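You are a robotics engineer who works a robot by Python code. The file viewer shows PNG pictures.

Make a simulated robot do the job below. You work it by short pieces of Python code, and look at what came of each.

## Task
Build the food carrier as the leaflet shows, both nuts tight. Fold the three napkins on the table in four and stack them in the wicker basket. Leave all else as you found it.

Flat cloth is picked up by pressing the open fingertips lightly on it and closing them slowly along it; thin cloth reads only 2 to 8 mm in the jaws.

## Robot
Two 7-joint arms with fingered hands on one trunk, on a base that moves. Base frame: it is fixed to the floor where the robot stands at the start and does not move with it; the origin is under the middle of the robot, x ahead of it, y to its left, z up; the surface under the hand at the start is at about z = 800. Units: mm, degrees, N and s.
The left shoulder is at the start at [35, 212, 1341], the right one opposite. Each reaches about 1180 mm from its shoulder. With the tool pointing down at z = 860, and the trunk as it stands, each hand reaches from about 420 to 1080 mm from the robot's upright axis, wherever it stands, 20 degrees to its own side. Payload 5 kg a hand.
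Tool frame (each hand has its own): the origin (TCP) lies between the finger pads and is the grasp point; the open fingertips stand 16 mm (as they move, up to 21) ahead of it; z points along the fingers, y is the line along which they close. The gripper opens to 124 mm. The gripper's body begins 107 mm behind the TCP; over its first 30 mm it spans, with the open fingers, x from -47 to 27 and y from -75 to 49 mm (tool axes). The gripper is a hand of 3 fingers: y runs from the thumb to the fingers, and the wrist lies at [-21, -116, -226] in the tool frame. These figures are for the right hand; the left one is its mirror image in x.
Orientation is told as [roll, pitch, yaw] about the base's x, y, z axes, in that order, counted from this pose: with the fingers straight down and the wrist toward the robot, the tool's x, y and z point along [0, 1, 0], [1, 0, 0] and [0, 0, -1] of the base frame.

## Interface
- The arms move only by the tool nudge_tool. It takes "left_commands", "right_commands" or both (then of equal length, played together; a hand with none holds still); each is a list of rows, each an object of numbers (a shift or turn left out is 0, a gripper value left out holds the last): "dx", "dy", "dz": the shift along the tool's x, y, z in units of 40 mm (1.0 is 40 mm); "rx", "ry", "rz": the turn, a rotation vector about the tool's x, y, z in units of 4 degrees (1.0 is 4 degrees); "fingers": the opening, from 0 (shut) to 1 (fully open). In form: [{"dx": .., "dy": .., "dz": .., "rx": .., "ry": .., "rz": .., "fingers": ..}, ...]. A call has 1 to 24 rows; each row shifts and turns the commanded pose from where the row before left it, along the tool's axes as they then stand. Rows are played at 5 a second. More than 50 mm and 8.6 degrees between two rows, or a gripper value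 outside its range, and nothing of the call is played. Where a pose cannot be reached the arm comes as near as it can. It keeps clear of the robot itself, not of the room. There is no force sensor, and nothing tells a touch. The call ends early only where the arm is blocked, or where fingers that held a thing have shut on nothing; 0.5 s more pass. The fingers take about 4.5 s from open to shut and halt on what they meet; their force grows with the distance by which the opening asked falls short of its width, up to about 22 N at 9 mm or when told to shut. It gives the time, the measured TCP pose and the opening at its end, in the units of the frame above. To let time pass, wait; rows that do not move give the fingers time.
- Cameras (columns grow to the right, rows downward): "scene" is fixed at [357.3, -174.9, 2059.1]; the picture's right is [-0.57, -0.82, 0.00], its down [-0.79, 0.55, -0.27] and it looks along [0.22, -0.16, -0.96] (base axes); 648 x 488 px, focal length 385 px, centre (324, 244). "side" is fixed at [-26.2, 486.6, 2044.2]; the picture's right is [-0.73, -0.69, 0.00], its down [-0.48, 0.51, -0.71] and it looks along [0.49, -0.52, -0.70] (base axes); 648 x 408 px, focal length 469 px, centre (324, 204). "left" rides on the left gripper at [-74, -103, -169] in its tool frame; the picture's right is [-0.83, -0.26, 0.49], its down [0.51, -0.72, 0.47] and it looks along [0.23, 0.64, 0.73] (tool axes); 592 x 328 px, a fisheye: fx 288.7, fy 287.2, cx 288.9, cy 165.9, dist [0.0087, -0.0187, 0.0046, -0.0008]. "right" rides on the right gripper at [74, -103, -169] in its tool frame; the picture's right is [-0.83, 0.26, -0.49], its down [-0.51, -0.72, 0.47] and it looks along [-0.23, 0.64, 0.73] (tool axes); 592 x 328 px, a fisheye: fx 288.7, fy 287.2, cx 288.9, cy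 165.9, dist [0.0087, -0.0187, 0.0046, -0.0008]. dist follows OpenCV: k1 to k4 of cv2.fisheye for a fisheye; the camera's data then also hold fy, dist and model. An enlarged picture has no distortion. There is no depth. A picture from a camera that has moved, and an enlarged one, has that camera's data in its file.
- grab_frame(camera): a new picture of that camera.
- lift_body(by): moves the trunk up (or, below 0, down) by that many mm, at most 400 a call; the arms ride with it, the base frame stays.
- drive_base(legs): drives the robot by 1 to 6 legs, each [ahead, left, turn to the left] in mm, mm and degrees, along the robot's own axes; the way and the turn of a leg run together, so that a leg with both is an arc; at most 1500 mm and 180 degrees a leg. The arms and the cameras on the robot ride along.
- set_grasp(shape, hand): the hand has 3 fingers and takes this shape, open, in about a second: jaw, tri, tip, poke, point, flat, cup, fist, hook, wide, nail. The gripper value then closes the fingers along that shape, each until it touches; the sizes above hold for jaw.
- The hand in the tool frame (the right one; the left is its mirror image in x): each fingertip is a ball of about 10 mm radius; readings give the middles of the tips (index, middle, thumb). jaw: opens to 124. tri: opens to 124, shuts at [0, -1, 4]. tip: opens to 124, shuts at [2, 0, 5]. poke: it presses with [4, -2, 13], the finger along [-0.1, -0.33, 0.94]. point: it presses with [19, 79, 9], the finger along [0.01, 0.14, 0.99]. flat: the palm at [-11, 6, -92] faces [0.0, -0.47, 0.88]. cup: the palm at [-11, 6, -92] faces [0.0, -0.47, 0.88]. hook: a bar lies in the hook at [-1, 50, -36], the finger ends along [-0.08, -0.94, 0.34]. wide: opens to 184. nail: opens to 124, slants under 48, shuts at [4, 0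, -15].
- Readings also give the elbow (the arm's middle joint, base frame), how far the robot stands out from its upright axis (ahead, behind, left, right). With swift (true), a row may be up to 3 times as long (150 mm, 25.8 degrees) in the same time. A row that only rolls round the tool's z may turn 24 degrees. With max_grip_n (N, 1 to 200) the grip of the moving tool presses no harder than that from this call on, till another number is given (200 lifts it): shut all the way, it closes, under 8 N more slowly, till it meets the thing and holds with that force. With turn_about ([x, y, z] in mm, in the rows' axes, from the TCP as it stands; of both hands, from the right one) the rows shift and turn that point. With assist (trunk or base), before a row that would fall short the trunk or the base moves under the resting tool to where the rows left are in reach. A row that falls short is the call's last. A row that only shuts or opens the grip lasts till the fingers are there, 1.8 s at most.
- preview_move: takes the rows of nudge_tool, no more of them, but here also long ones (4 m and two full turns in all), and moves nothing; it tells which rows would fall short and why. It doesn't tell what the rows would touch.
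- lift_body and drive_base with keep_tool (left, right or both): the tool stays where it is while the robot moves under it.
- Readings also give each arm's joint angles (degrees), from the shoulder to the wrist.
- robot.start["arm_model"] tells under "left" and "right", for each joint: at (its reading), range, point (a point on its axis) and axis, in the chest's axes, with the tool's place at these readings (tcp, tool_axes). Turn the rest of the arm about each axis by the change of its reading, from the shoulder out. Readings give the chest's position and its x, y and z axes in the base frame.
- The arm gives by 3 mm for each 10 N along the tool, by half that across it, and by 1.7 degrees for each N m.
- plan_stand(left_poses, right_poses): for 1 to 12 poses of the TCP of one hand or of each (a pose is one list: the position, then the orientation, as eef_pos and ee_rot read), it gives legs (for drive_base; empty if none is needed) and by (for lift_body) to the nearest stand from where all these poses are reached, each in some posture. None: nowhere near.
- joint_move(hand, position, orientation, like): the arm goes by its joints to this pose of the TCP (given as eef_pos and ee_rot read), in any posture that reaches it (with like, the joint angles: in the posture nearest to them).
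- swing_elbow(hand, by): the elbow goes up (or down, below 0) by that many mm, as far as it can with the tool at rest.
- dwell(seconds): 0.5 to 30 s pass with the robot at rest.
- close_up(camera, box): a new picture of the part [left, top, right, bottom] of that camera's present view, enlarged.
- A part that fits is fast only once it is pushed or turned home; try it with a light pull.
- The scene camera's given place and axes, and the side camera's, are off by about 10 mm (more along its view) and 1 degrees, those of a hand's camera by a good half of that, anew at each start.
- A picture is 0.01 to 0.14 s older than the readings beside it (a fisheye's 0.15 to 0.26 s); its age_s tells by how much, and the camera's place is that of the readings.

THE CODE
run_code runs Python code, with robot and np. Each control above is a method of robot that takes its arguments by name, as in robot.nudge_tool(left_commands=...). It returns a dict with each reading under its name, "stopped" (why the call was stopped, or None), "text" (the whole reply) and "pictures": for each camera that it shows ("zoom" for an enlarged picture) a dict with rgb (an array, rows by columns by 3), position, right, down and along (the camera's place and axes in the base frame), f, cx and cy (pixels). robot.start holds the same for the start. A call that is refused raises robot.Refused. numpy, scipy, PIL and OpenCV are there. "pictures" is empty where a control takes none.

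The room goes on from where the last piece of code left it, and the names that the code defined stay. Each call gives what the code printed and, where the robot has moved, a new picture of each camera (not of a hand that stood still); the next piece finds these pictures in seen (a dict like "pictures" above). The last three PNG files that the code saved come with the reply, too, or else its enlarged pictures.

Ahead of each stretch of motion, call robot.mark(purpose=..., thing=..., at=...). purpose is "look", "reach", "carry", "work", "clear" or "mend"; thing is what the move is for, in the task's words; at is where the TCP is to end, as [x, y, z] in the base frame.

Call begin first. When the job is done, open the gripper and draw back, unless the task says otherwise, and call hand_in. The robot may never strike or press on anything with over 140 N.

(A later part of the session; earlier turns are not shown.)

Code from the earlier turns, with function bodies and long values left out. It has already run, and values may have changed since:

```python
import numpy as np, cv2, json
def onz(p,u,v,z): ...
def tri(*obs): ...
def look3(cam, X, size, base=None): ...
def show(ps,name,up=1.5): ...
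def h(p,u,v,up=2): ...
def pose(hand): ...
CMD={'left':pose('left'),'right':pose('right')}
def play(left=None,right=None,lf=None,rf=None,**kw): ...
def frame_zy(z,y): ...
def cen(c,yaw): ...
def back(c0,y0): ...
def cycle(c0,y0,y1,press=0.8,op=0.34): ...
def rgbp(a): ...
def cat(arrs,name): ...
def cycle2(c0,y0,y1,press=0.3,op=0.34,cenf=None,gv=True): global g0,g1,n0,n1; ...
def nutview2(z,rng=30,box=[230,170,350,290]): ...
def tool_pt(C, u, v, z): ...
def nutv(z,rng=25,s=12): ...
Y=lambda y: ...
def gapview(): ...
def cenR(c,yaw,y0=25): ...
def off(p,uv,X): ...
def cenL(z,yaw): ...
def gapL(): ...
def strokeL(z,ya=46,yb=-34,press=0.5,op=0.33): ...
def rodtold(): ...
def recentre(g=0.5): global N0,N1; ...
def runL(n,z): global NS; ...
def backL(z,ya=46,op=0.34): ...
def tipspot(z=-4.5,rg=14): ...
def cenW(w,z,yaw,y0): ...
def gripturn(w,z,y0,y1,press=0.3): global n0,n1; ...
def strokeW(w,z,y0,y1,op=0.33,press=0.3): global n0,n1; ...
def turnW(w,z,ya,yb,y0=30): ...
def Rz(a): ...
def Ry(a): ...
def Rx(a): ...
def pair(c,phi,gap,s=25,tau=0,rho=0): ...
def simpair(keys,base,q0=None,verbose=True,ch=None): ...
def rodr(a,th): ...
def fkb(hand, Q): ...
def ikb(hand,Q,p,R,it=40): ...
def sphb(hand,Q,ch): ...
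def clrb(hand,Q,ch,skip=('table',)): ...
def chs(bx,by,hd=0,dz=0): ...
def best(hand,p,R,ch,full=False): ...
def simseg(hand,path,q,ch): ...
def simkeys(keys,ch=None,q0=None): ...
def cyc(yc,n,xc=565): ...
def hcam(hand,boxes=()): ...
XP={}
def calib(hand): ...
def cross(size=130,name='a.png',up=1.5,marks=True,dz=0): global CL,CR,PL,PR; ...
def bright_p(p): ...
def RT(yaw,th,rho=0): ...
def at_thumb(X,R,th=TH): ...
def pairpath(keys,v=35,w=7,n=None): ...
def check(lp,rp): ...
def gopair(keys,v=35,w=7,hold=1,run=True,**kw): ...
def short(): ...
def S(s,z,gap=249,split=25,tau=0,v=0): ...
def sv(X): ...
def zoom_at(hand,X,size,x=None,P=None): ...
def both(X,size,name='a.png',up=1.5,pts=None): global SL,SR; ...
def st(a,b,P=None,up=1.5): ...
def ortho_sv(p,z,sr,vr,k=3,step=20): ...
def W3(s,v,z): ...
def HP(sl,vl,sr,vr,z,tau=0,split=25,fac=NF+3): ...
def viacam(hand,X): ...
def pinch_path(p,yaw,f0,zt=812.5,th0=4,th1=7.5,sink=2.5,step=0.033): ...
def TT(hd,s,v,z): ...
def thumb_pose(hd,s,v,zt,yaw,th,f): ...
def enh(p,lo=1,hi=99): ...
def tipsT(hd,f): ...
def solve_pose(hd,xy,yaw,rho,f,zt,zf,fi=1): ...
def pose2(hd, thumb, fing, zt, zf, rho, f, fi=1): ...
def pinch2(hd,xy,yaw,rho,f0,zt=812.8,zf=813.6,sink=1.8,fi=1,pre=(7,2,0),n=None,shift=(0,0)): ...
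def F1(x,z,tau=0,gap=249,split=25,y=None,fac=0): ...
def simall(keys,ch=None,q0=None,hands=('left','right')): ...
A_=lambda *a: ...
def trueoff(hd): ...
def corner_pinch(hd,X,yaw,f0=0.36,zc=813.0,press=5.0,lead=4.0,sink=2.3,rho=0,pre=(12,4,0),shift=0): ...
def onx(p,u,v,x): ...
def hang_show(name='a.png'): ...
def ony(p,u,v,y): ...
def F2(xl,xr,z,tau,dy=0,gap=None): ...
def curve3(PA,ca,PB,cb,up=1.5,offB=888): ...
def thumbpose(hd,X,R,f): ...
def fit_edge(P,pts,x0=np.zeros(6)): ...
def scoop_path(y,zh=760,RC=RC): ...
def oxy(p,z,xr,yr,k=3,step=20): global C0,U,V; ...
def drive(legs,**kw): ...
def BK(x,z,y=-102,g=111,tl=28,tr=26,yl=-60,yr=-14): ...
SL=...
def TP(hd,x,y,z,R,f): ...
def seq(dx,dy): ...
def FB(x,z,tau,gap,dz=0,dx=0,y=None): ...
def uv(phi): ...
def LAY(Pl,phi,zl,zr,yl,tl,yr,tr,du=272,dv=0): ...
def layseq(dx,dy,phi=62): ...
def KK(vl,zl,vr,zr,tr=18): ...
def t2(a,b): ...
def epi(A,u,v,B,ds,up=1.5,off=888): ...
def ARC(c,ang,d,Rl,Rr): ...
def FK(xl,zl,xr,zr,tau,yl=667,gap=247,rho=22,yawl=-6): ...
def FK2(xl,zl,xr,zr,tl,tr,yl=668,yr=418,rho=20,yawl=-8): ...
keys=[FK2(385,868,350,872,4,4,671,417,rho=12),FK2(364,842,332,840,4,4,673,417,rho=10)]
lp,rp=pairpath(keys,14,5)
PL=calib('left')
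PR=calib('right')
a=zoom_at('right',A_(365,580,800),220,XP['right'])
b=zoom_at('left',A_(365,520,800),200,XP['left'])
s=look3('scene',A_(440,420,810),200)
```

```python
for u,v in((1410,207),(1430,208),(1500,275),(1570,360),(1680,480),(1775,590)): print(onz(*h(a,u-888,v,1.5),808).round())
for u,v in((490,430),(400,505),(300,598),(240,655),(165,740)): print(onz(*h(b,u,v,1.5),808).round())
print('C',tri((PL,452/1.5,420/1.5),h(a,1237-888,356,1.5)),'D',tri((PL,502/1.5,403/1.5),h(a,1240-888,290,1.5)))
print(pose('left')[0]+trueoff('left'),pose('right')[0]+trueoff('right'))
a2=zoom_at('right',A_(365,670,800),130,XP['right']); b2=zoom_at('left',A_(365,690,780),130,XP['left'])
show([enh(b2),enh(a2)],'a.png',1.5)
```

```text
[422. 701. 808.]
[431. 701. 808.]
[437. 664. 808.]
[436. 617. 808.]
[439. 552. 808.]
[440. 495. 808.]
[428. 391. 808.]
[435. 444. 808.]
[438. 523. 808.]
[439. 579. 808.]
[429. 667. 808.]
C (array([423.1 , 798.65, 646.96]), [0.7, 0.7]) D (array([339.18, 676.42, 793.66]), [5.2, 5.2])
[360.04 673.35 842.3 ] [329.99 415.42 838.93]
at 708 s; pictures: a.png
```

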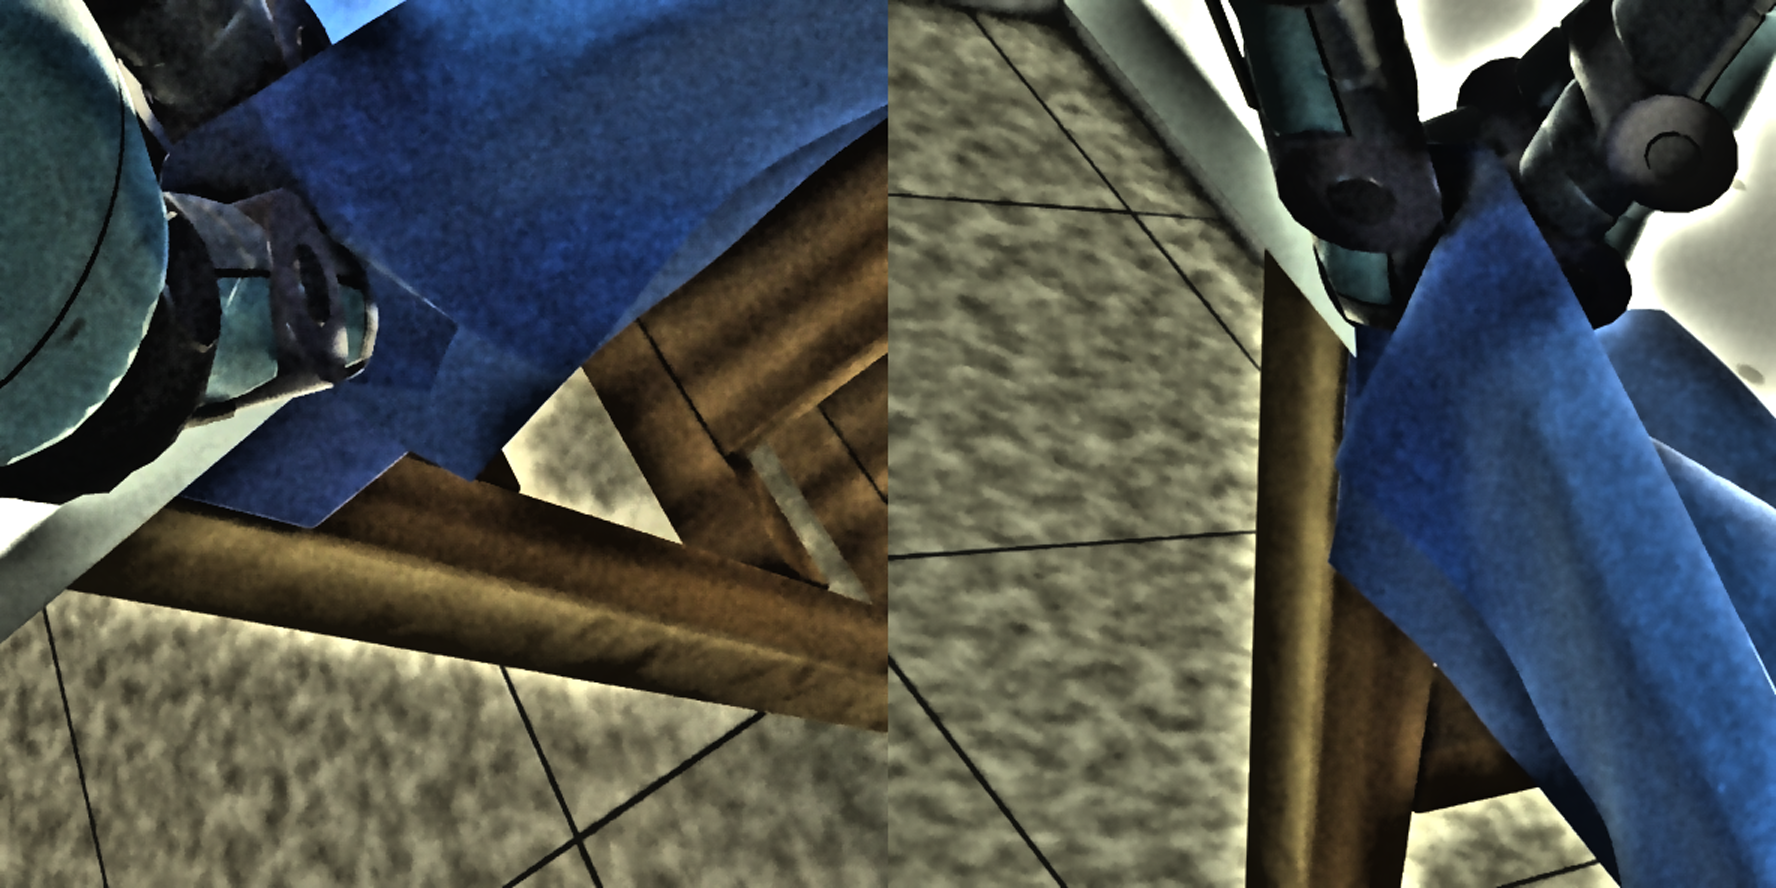

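```python
print(tri(h(b2,475,480,1.5),h(a2,1330-888,563,1.5)))
print(tri(h(b2,458,325,1.5),h(a2,1337-888,462,1.5)),tri(h(b2,432,390,1.5),h(a2,1350-888,410,1.5)),tri(h(b2,545,370,1.5),h(a2,1337-888,462,1.5)))
s=look3('scene',A_(380,400,790),140); cat([oxy(s,755,(340,460),(340,460),5,20)],'c.png')
```

```text
(array([365.38, 711.06, 733.14]), [0.9, 0.9])
(array([346.46, 671.26, 798.48]), [5.5, 5.5]) (array([346.73, 679.02, 801.26]), [1.1, 1.1]) (array([334.07, 659.8 , 806.52]), [0.0, 0.0])
at 712 s; pictures: c.png
```

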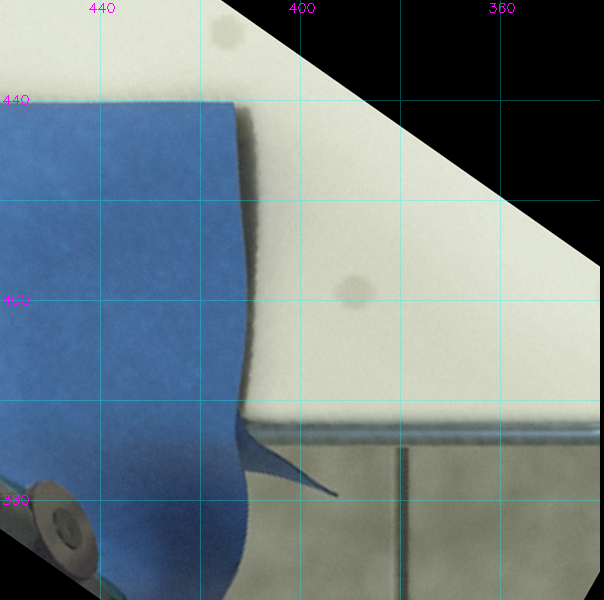

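```python
Lp=[(742,430),(697,540),(650,570),(573,630),(545,658),(490,683),(430,703),(400,735),(300,778),(240,825)]
Rp=[(1335,400),(1385,480),(1408,545),(1415,580),(1465,640),(1478,710),(1505,760),(1560,825),(1600,875)]
def dens(P,n=12): 
    P=np.array(P,float); return np.vstack([np.linspace(P[i],P[i+1],n,endpoint=False) for i in range(len(P)-1)])
for u,v in Rp:
    best=min(((tri(h(b,*q,1.5),h(a,u-888,v,1.5)),q) for q in dens(Lp[1:],30)),key=lambda t:t[0][1][0]+0.02*abs(t[0][0][0]-335))
    print((u,v),best[0][0].round(),best[0][1],best[1].round())
for dx in (0,-12,-24):
    o=[]
    for u,v in Lp[1:]:
        X=onx(*h(b,u,v,1.5),345+dx); X=onx(*h(b,u,v,1.5),330+30*(X[1]-415)/258+dx); o.append((int(X[1]),int(X[2])))
    print('L',dx,o); o=[]
    for u,v in Rp:
        X=onx(*h(a,u-888,v,1.5),345+dx); X=onx(*h(a,u-888,v,1.5),330+30*(X[1]-415)/258+dx); o.append((int(X[1]),int(X[2])))
    print('R',dx,o)
```

```text
(1335, 400) [293. 559. 868.] [0.0, 0.0] [422. 712.]
(1385, 480) [302. 550. 850.] [0.4, 0.4] [430. 703.]
(1408, 545) [312. 547. 826.] [0.0, 0.0] [423. 710.]
(1415, 580) [320. 549. 804.] [0.1, 0.1] [411. 723.]
(1465, 640) [329. 532. 790.] [0.4, 0.4] [430. 703.]
(1478, 710) [354. 532. 728.] [0.0, 0.0] [410. 724.]
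(1505, 760) [330. 500. 763.] [0.0, 0.0] [488. 684.]
(1560, 825) [316. 467. 790.] [0.0, 0.0] [588. 618.]
(1600, 875) [318. 449. 786.] [0.1, 0.1] [624. 590.]
L 0 [(405, 767), (421, 764), (449, 748), (461, 735), (490, 743), (523, 761), (544, 745), (608, 769), (664, 759)]
R 0 [(636, 782), (601, 780), (582, 769), (573, 760), (542, 766), (524, 747), (504, 744), (473, 752), (450, 757)]
L -12 [(425, 790), (439, 787), (464, 773), (475, 762), (501, 769), (530, 785), (549, 771), (606, 792), (657, 783)]
R -12 [(619, 801), (587, 799), (569, 789), (561, 781), (533, 786), (516, 769), (498, 766), (469, 774), (449, 778)]
L -24 [(444, 813), (456, 811), (479, 799), (489, 788), (512, 794), (537, 809), (554, 796), (605, 815), (649, 808)]
R -24 [(601, 820), (573, 818), (556, 809), (549, 802), (523, 807), (508, 791), (492, 789), (466, 795), (447, 799)]
at 712 s; pictures: none, as the robot has not moved
```

```python
robot.mark(purpose="mend",thing="blue napkin: lay the first fold again",at=[422,665,982])
keys=[FK2(398,880,378,895,5,5,669,416,rho=14),FK2(418,935,415,970,6,6,664,415,rho=18),FK2(420,979,426,1027,6,6,662,414,rho=20)]
lp,rp=pairpath(keys,26,5); print([round(np.linalg.norm(a[0]-b[0])) for a,b in zip(lp,rp)])
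gopair(keys,v=26,w=5,hold=2)
PL=calib('left'); PR=calib('right')
show([bright_p(PL),bright_p(PR)],'b.png',1.5)
both(A_(360,640,780),260)
```

```text
[260, 258, 257, 256, 255, 254, 254, 254, 255, 255]
rows 10
L err   0 clr  271 shelf   @9/10 mg  18 j4 q [103, 63, -110, 126, 27, -70, 67] E [70, 992, 1322]
R err   0 clr  183 carrier @0/10 mg  24 j4 q [111, 34, -110, 119, 42, -58, 79] E [241, -81, 1371]
l [426.7, 664.5, 980.2] [19.9, -6.0, -7.8] w 0.0 E [  72.  991. 1324.] tips [[-9.7, 4.5, 6.0], [15.4, 1.1, 4.7], [0.1, -12.6, 3.7]] | cmd [427. 665. 981.]
r [429.4, 414.9, 1032.5] [-0.2, -6.1, 25.2] w 0.0 E [ 240.  -80. 1376.] tips [[6.4, 0.0, 3.9], [-14.7, 1.4, 3.7], [-3.1, -12.0, 5.3]] | cmd [ 430.  415. 1031.]
t 715.5
left pnp [-0.5 -2.1  1.5  0.6  0.6  0.3] 7 0.31
right pnp [-4.9 -2.5  3.  -1.   0.9  0.3] 41 0.41
at 721 s; pictures: scene, right, left, side, b.png, a.png
```

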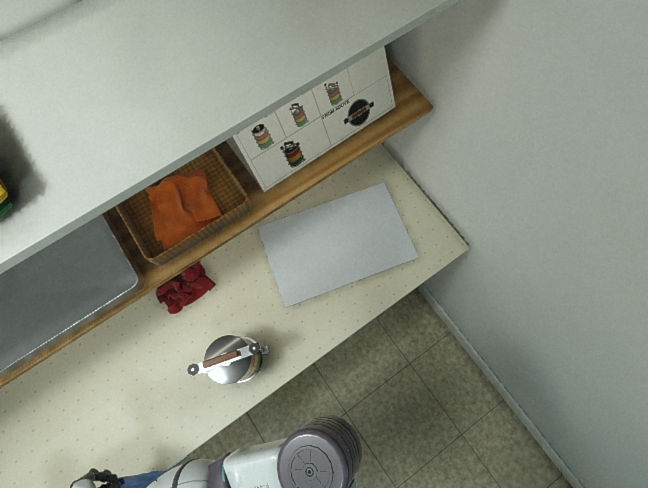

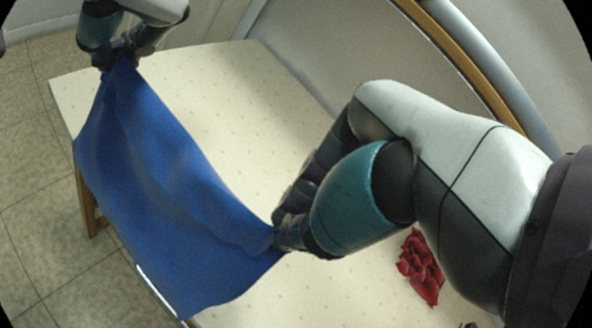

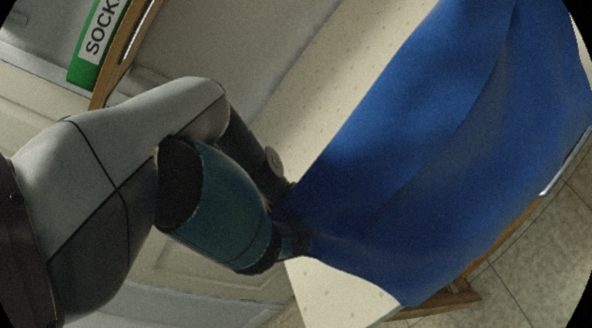

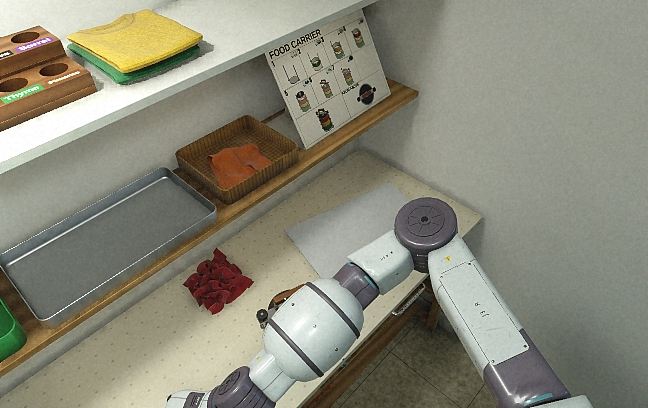

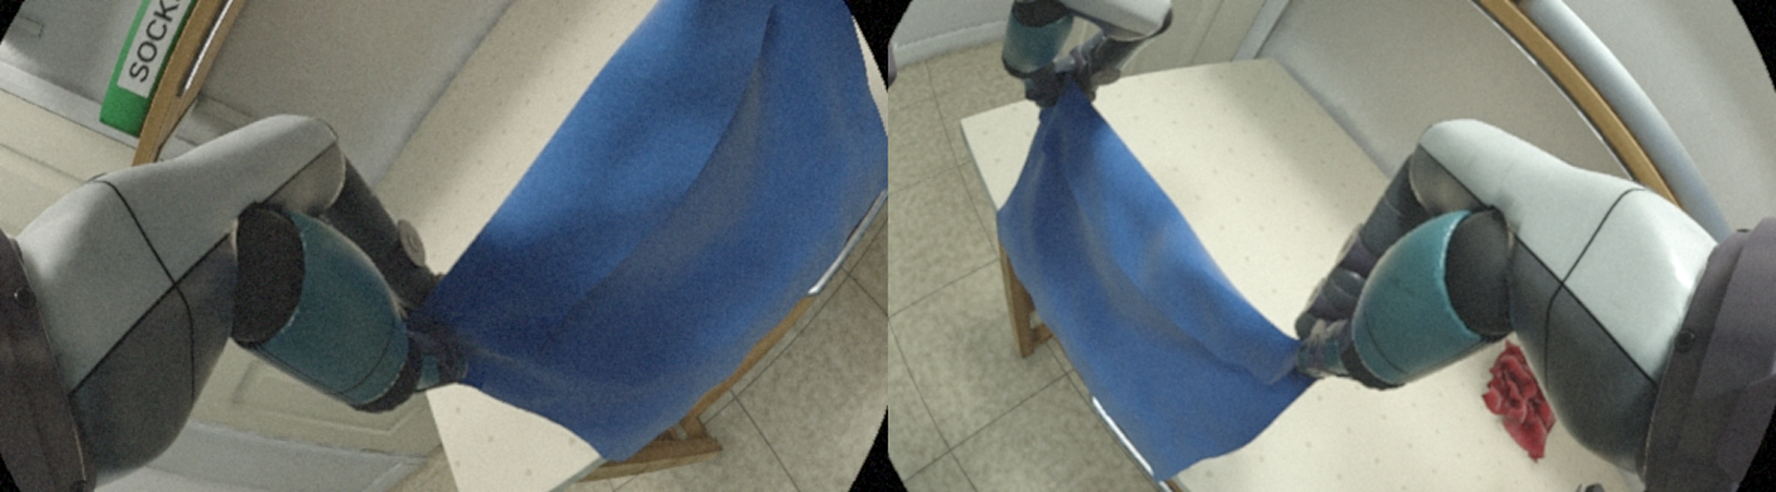

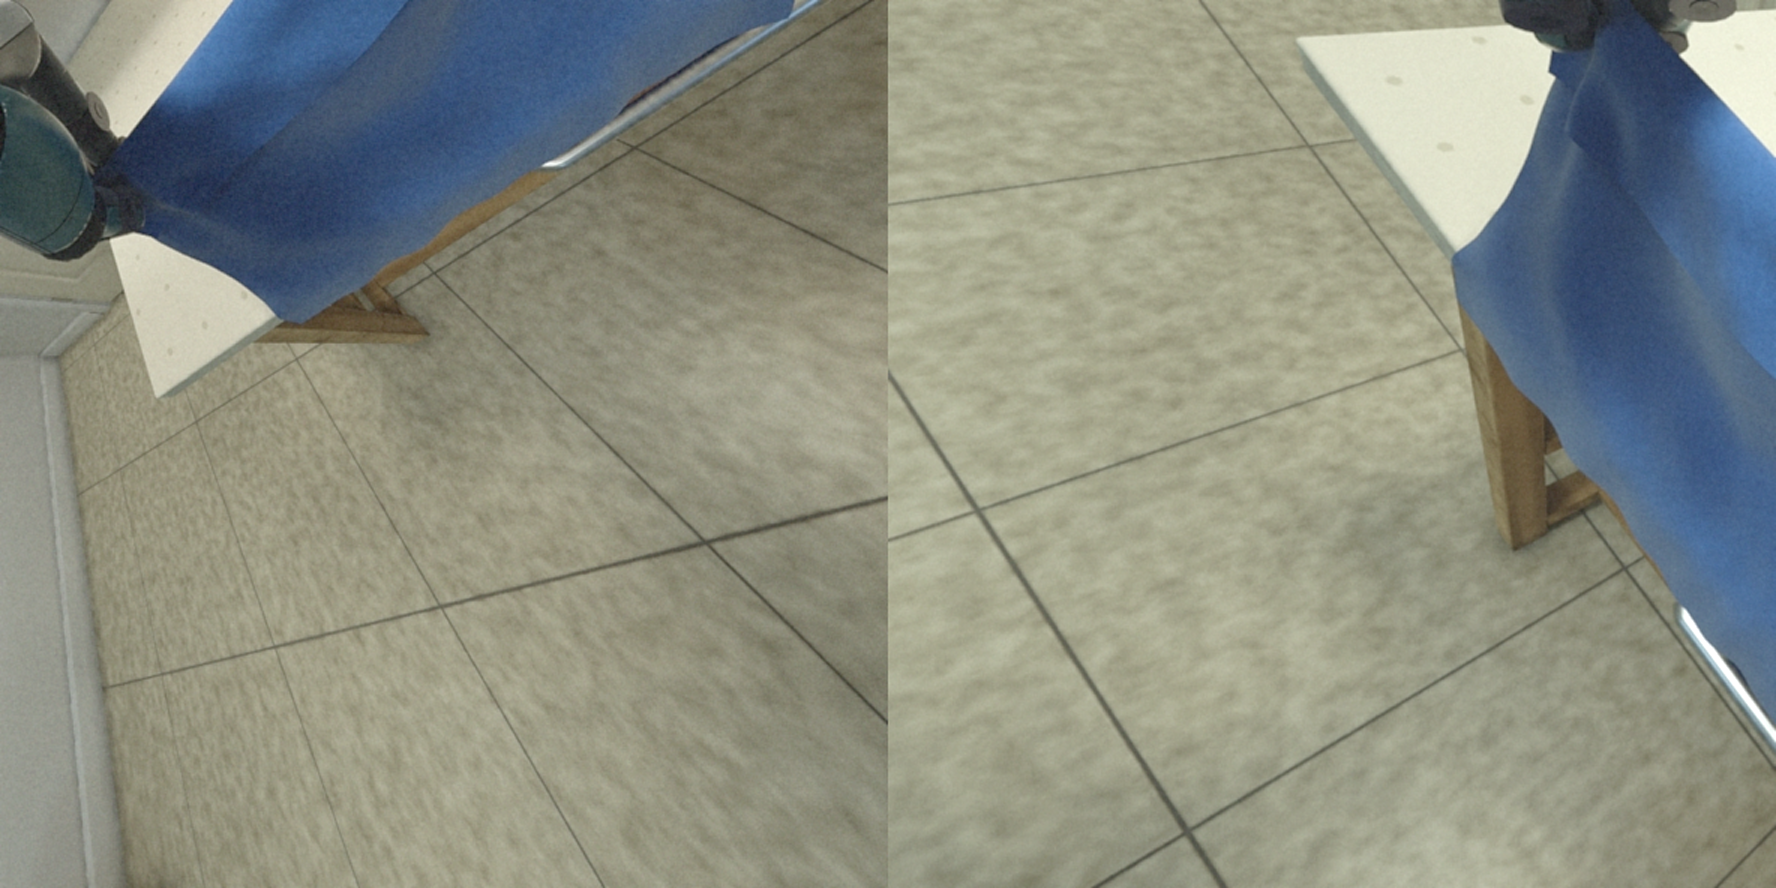

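```python
Cc=st((300,323),(1458,303)); st((283,320),(1452,260))
print(tri(h(SL,793,14,1.5),(PR,(1160-888)/1.5,482/1.5)))
for x in (360,365,370): print(onx(PR,(1160-888)/1.5,482/1.5,x).round())
a2=zoom_at('right',A_(365,700,770),130,XP['right']); b2=zoom_at('left',A_(365,700,770),130,XP['left'])
show([enh(b2),enh(a2)],'a.png',1.5)
```

```text
[379.7 718.3 729.1] sv [-150.   114.4  729.1] [0.5, 0.5]
[372.8 699.1 798.1] sv [-151.7   94.   798.1] [1.1, 1.1]
(array([367.87, 388.33, 760.96]), [0.7, 0.7])
[360. 392. 804.]
[365. 390. 779.]
[370. 388. 754.]
at 728 s; pictures: a.png
```

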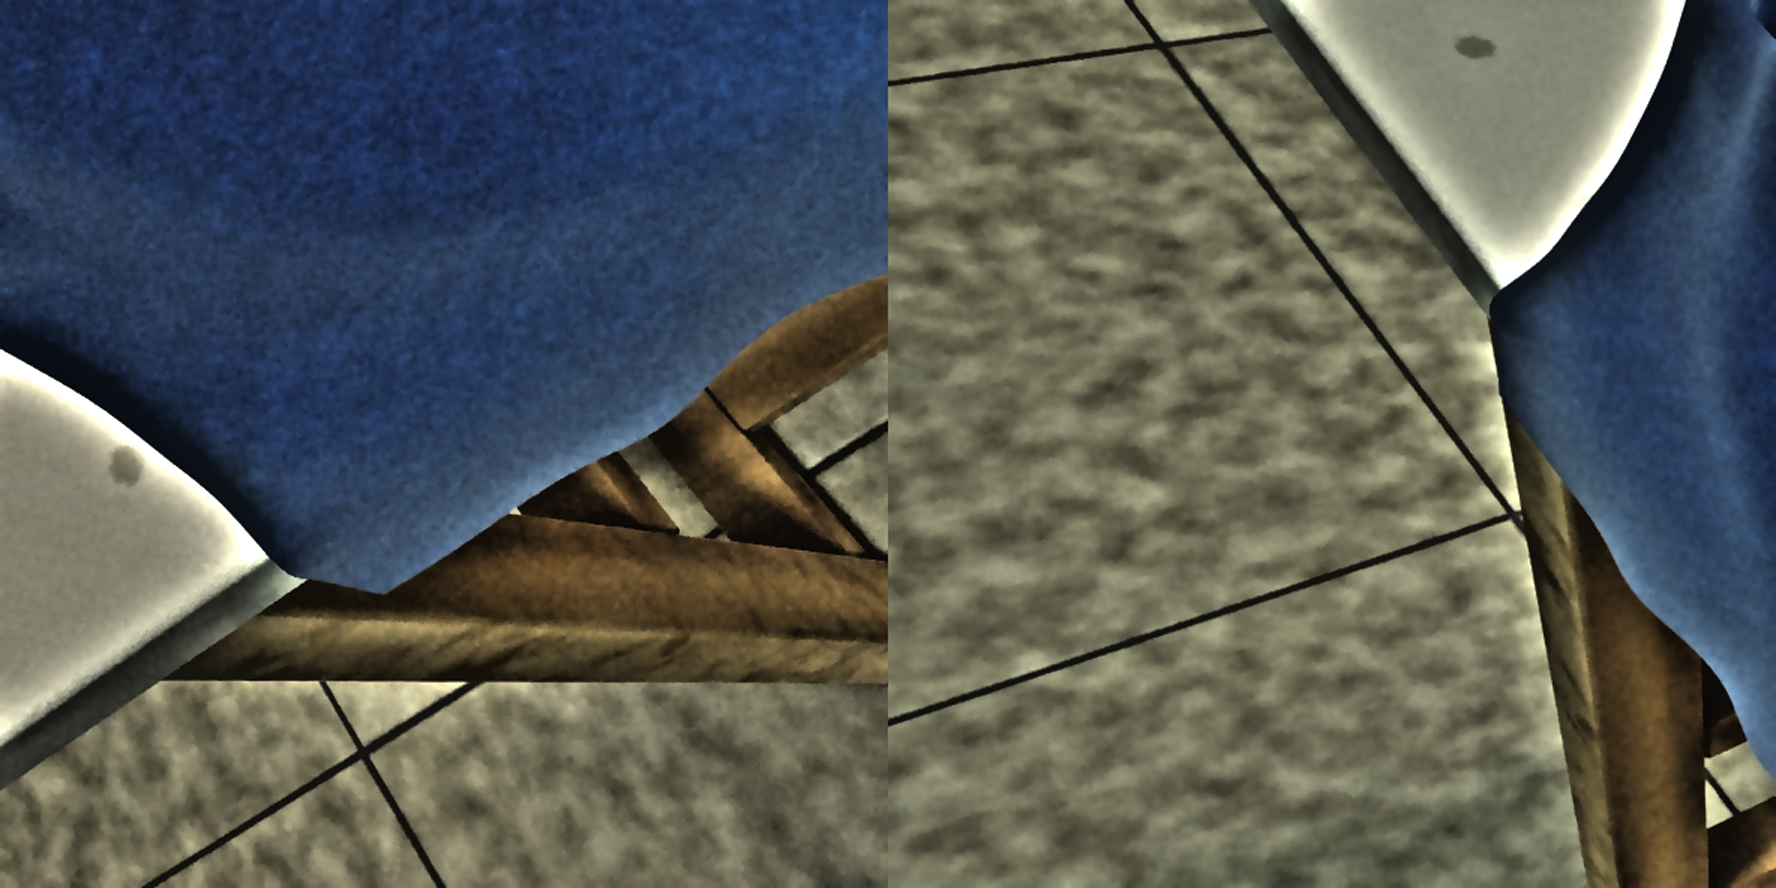

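```python
print(tri(h(b2,387,594,1.5),h(a2,1501-888,396,1.5)),tri(h(b2,290,574,1.5),h(a2,1490-888,303,1.5)))
```

```text
(array([375.13, 708.59, 749.06]), [0.7, 0.7]) (array([373.78, 700.77, 797.65]), [0.6, 0.6])
at 728 s; pictures: none, as the robot has not moved
```

```python
robot.mark(purpose="work",thing="blue napkin: first fold",at=[393,676,830])
keys=[FK2(456,968,472,1001,9,9,664,415),FK2(494,920,516,948,14,16,667,416),FK2(498,884,508,916,12,12,669,416),FK2(455,868,442,888,8,8,671,416,rho=16),FK2(412,857,372,870,5,5,672,417,rho=12)]
lp,rp=pairpath(keys,20,5); print([round(np.linalg.norm(a[0]-b[0])) for a,b in zip(lp,rp)])
gopair(keys,v=20,w=5,hold=2)
PL=calib('left'); PR=calib('right')
show([bright_p(PL),bright_p(PR)],'b.png',1.5)
a=zoom_at('right',A_(385,580,810),220,XP['right']); b=zoom_at('left',A_(385,540,810),200,XP['left'])
show([enh(b),enh(a)],'a.png',1.5)
s=look3('scene',A_(440,420,810),200); cat([oxy(s,806,(340,520),(340,520),3,20)],'c.png')
```

```text
[255, 254, 254, 254, 254, 255, 255, 256, 257, 258, 258, 258, 259, 259, 260, 261, 261]
rows 17
L err   0 clr  232 shelf   @5/17 mg  19 j4 q [94, 63, -113, 118, 18, -56, 76] E [63, 992, 1281]
R err   0 clr  140 carrier @8/17 mg  26 j4 q [96, 32, -114, 118, 23, -59, 88] E [241, -67, 1260]
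l [418.5, 673.9, 858.1] [11.9, -4.8, -8.0] w 0.0 E [  63.  992. 1279.] tips [[-9.7, 4.5, 6.0], [15.6, 0.2, 3.4], [0.1, -12.6, 3.7]] | cmd [419. 675. 859.]
r [375.3, 417.6, 874.2] [-0.2, -5.1, 25.3] w 0.0 E [ 241.  -67. 1260.] tips [[6.4, 0.0, 3.9], [-15.4, 1.9, 3.8], [-3.1, -12.0, 5.3]] | cmd [376. 418. 874.]
t 732.9
left pnp [-4.5  0.5 -2.4  0.3  0.1 -0.1] 24 0.34
right pnp [-7.1 -3.   1.4 -0.9  0.7  0.3] 29 0.48
at 733 s; pictures: scene, right, left, side, b.png, a.png, c.png
```

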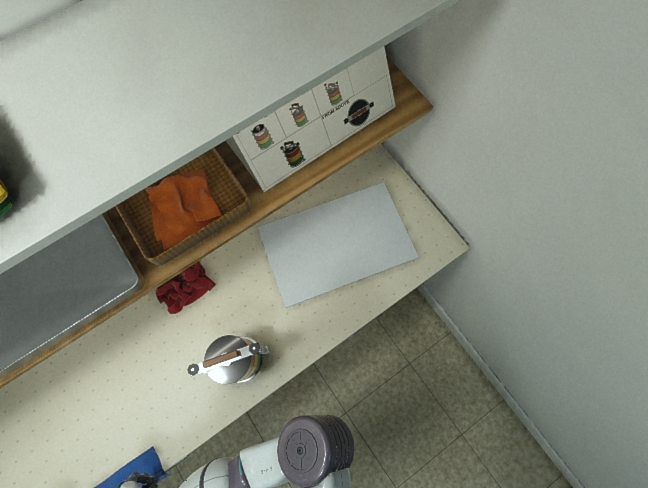

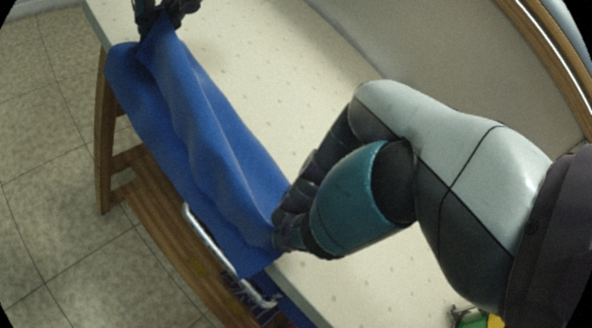

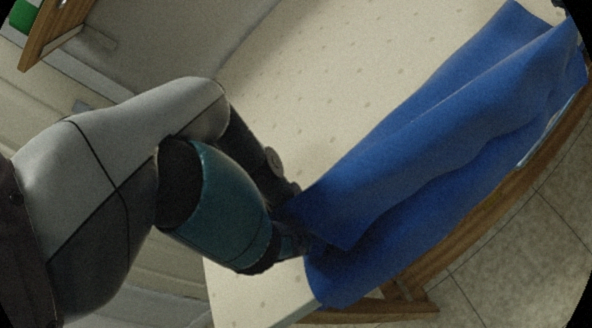

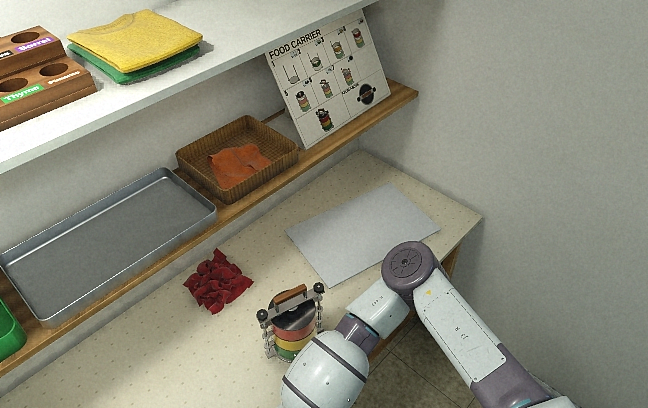

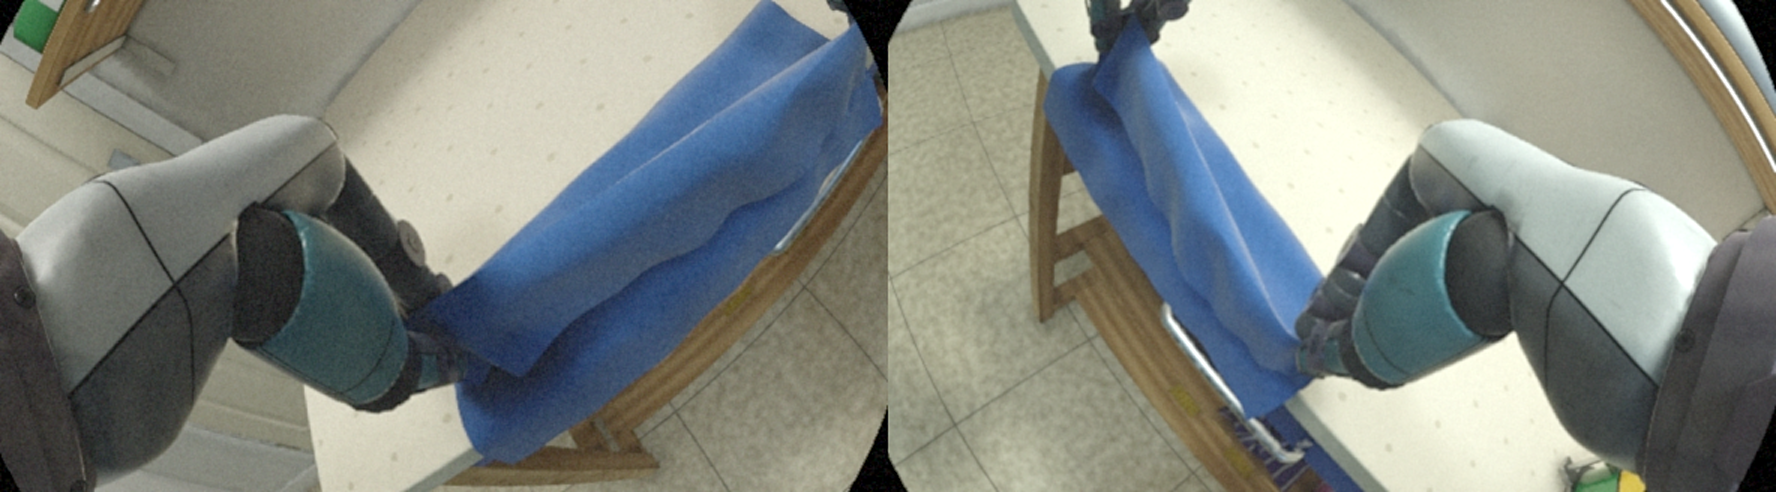

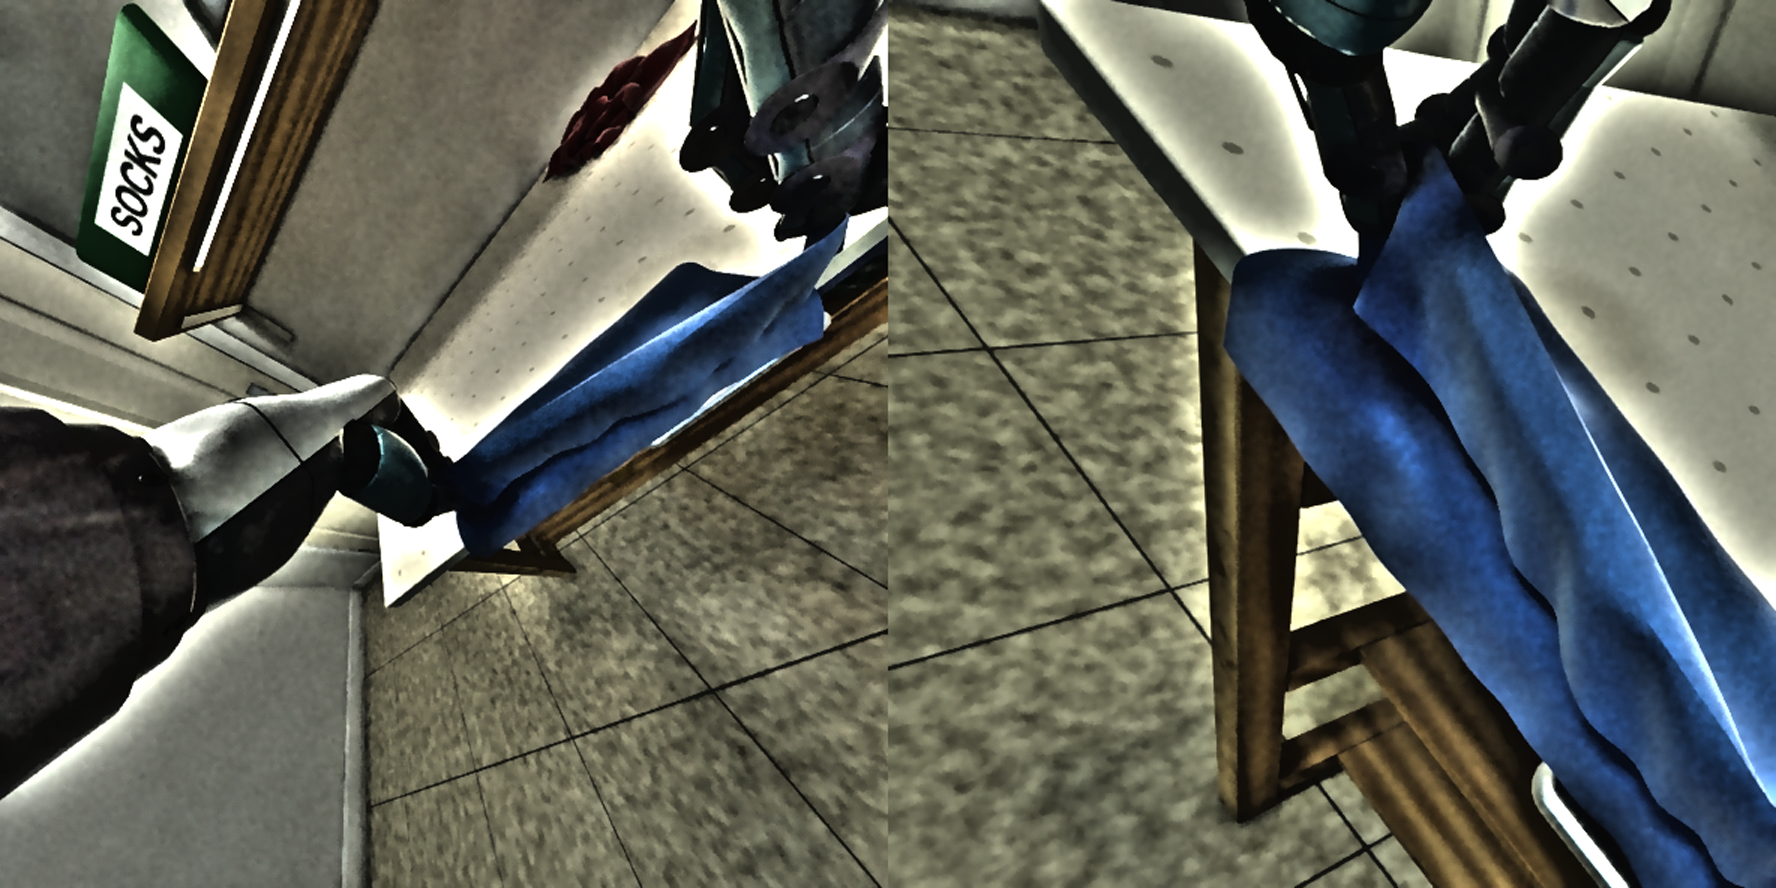

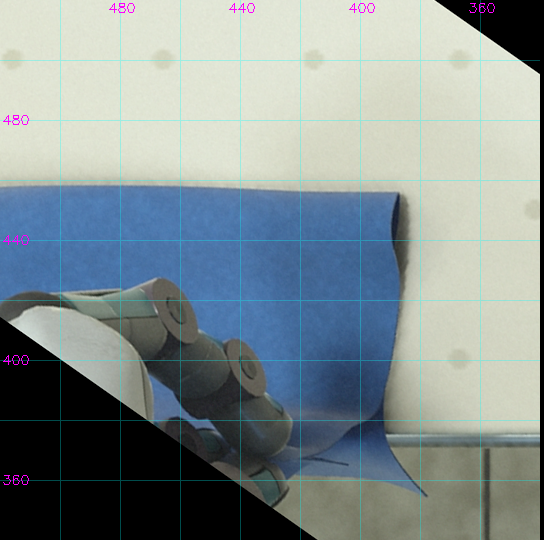

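```python
keys=[FK2(395,849,362,856,4,4,673,417,rho=11),FK2(384,836,364,838,4,4,674,417,rho=9),FK2(386,826,376,825,4,4,675,417,rho=7)]
lp,rp=pairpath(keys,11,5); print([round(np.linalg.norm(a[0]-b[0])) for a,b in zip(lp,rp)])
gopair(keys,v=11,w=5,hold=2)
PL=calib('left'); PR=calib('right')
show([bright_p(PL),bright_p(PR)],'b.png',1.5)
a=zoom_at('right',A_(385,580,800),220,XP['right']); b=zoom_at('left',A_(385,500,800),150,XP['left'])
show([enh(b),enh(a)],'a.png',1.5)
s=look3('scene',A_(440,420,810),200); cat([oxy(s,806,(340,520),(340,520),3,20)],'c.png')
```

```text
[261, 261, 260, 260, 260, 260, 260]
rows 7
L err   0 clr  322 shelf   @0/7 mg  24 j4 q [90, 66, -113, 118, 16, -50, 79] E [42, 1002, 1271]
R err   0 clr  156 carrier @6/7 mg  26 j4 q [93, 30, -115, 113, 20, -57, 88] E [241, -57, 1235]
l [392.1, 677.3, 827.6] [7.1, -3.9, -8.2] w 0.0 E [  41. 1002. 1268.] tips [[-9.7, 4.5, 6.0], [15.6, 0.2, 3.4], [0.1, -12.6, 3.7]] | cmd [393. 678. 828.]
r [379.0, 417.8, 829.6] [-0.2, -4.0, 24.8] w 0.0 E [ 240.  -57. 1233.] tips [[6.4, 0.0, 3.9], [-15.4, 1.9, 3.8], [-3.1, -12.0, 5.3]] | cmd [380. 418. 829.]
t 735.1
left pnp [-4.6  1.2 -1.4  0.2  0.3 -0.2] 15 0.37
right pnp [-7.6 -2.8  1.1 -1.   0.6  0.4] 21 0.52
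at 736 s; pictures: scene, right, left, side, b.png, a.png, c.png
```

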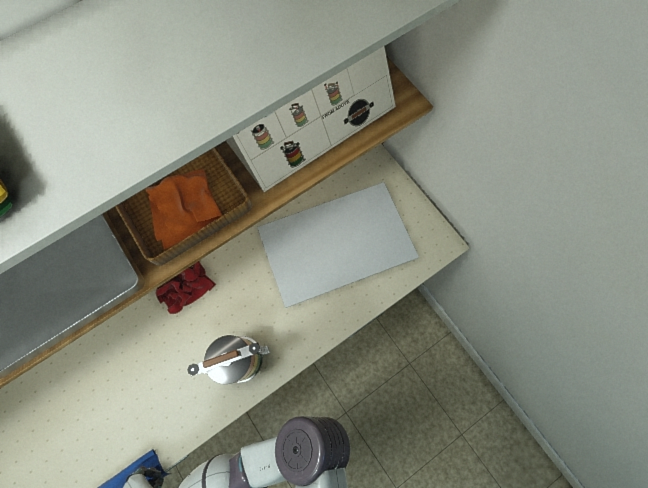

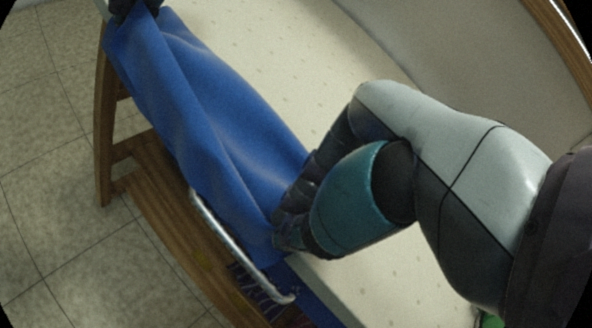

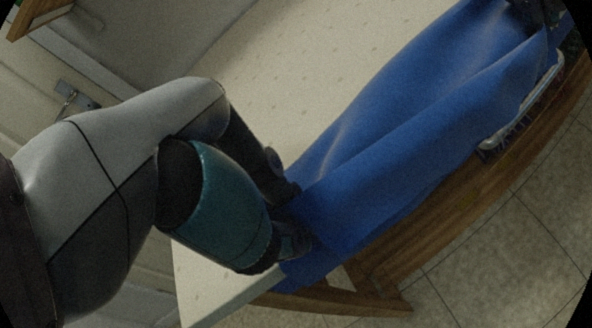

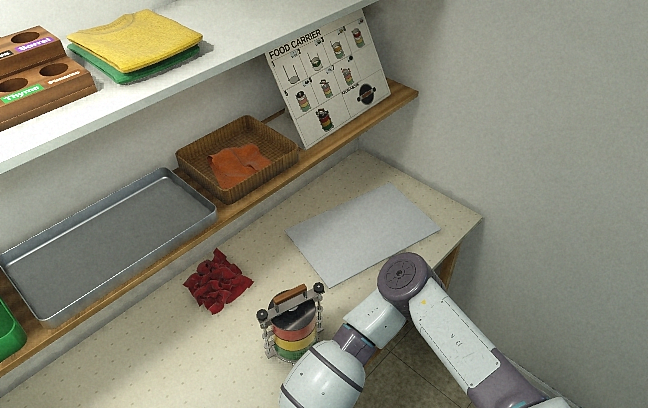

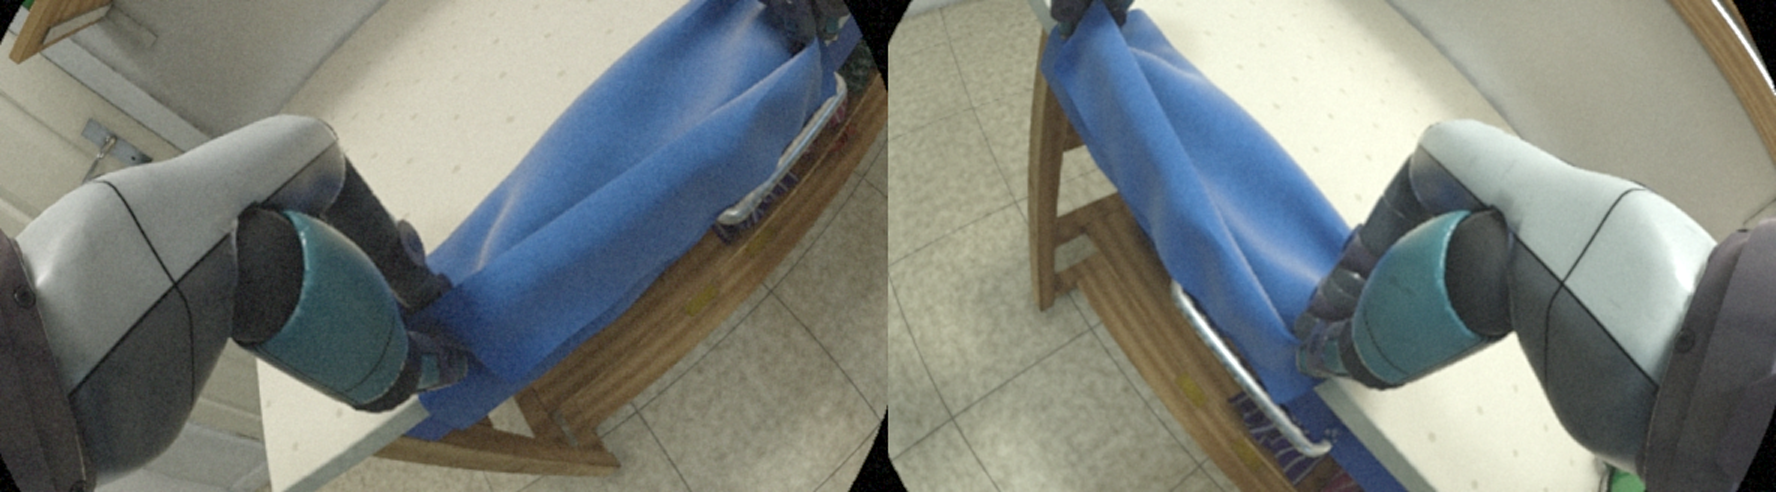

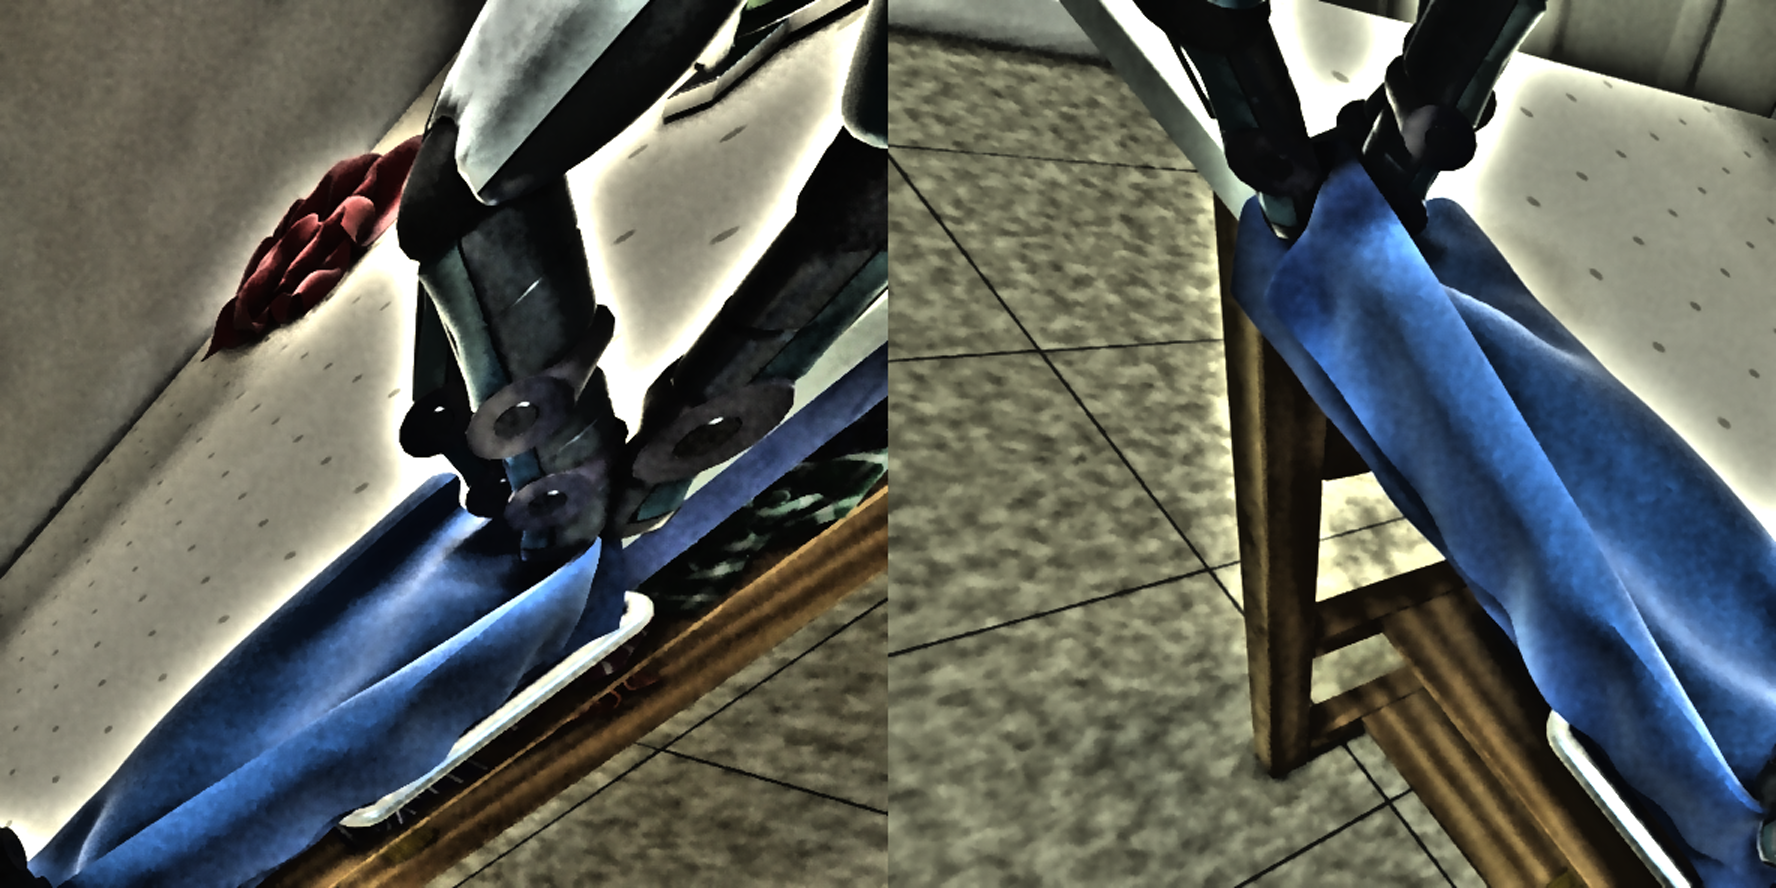

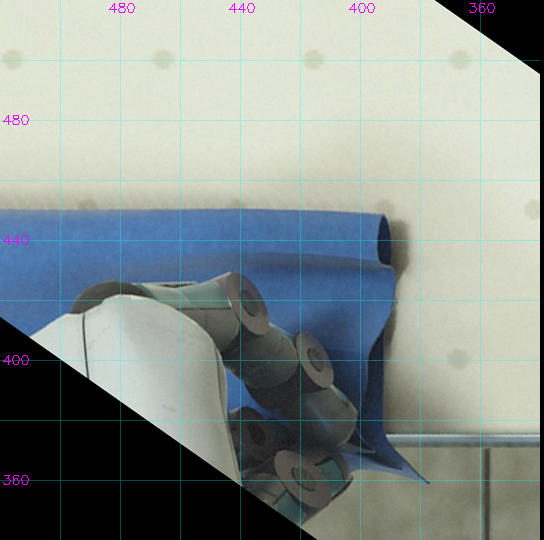

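```python
keys=[FK2(402,824,397,823,4,4,675,417,rho=5)]
gopair(keys,v=8,w=5,hold=1)
robot.mark(purpose="clear",thing="blue napkin",at=[400,660,890])
(pl,Rl),(pr,Rr)=CMD['left'],CMD['right']
r=play(left=[(pl,Rl),(pl+A_(0,0,4),Rl),(pl+A_(0,0,18),Rl),(pl+A_(-4,0,45),Rl)],right=[(pr,Rr),(pr+A_(0,0,4),Rr),(pr+A_(0,0,18),Rr),(pr+A_(-2,2,45),Rr)],lf=[0.33,None,None,None],rf=[0.33,None,None,None]); short()
PL=calib('left'); PR=calib('right')
show([bright_p(PL),bright_p(PR)],'b.png',1.5)
a=zoom_at('right',A_(395,580,800),230,XP['right']); b=zoom_at('left',A_(395,500,800),170,XP['left'])
show([enh(b),enh(a)],'a.png',1.5)
s=look3('scene',A_(440,420,810),200); cat([oxy(s,806,(340,520),(340,520),3,20)],'c.png')
```

```text
rows 4
L err   0 clr  341 shelf   @3/4 mg  26 j4 q [90, 65, -112, 115, 18, -46, 78] E [46, 1000, 1269]
R err   0 clr  145 carrier @3/4 mg  31 j4 q [93, 30, -115, 110, 22, -54, 87] E [243, -53, 1236]
l [407.7, 677.2, 825.7] [4.9, -3.9, -8.0] w 0.0 E [  48.  999. 1271.] tips [[-9.7, 4.5, 6.0], [15.6, 0.2, 3.4], [0.1, -12.6, 3.7]] | cmd [409. 678. 826.]
r [400.2, 418.3, 828.0] [-0.2, -4.0, 24.8] w 0.0 E [ 244.  -52. 1238.] tips [[6.4, 0.0, 3.9], [-15.4, 1.9, 3.8], [-3.1, -12.0, 5.3]] | cmd [401. 418. 827.]
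t 736.9
l [404.4, 677.5, 870.0] [4.8, -3.9, -8.0] w 41.5 E [  33. 1010. 1289.] tips [[-7.6, 30.3, 5.6], [15.7, 29.3, 4.9], [-0.1, -31.1, 2.8]] | cmd [405. 678. 871.]
r [398.8, 419.5, 872.1] [-0.2, -4.0, 24.8] w 40.5 E [ 247.  -58. 1266.] tips [[8.1, 30.3, 5.0], [-15.1, 30.1, 4.6], [1.4, -31.1, 2.8]] | cmd [399. 420. 872.]
t 739.3
left pnp [-3.7  0.8 -2.1  0.3  0.3 -0.2] 26 0.46
right pnp [-7.1 -2.6  1.9 -1.   0.7  0.3] 32 0.35
at 740 s; pictures: scene, right, left, side, b.png, a.png, c.png
```

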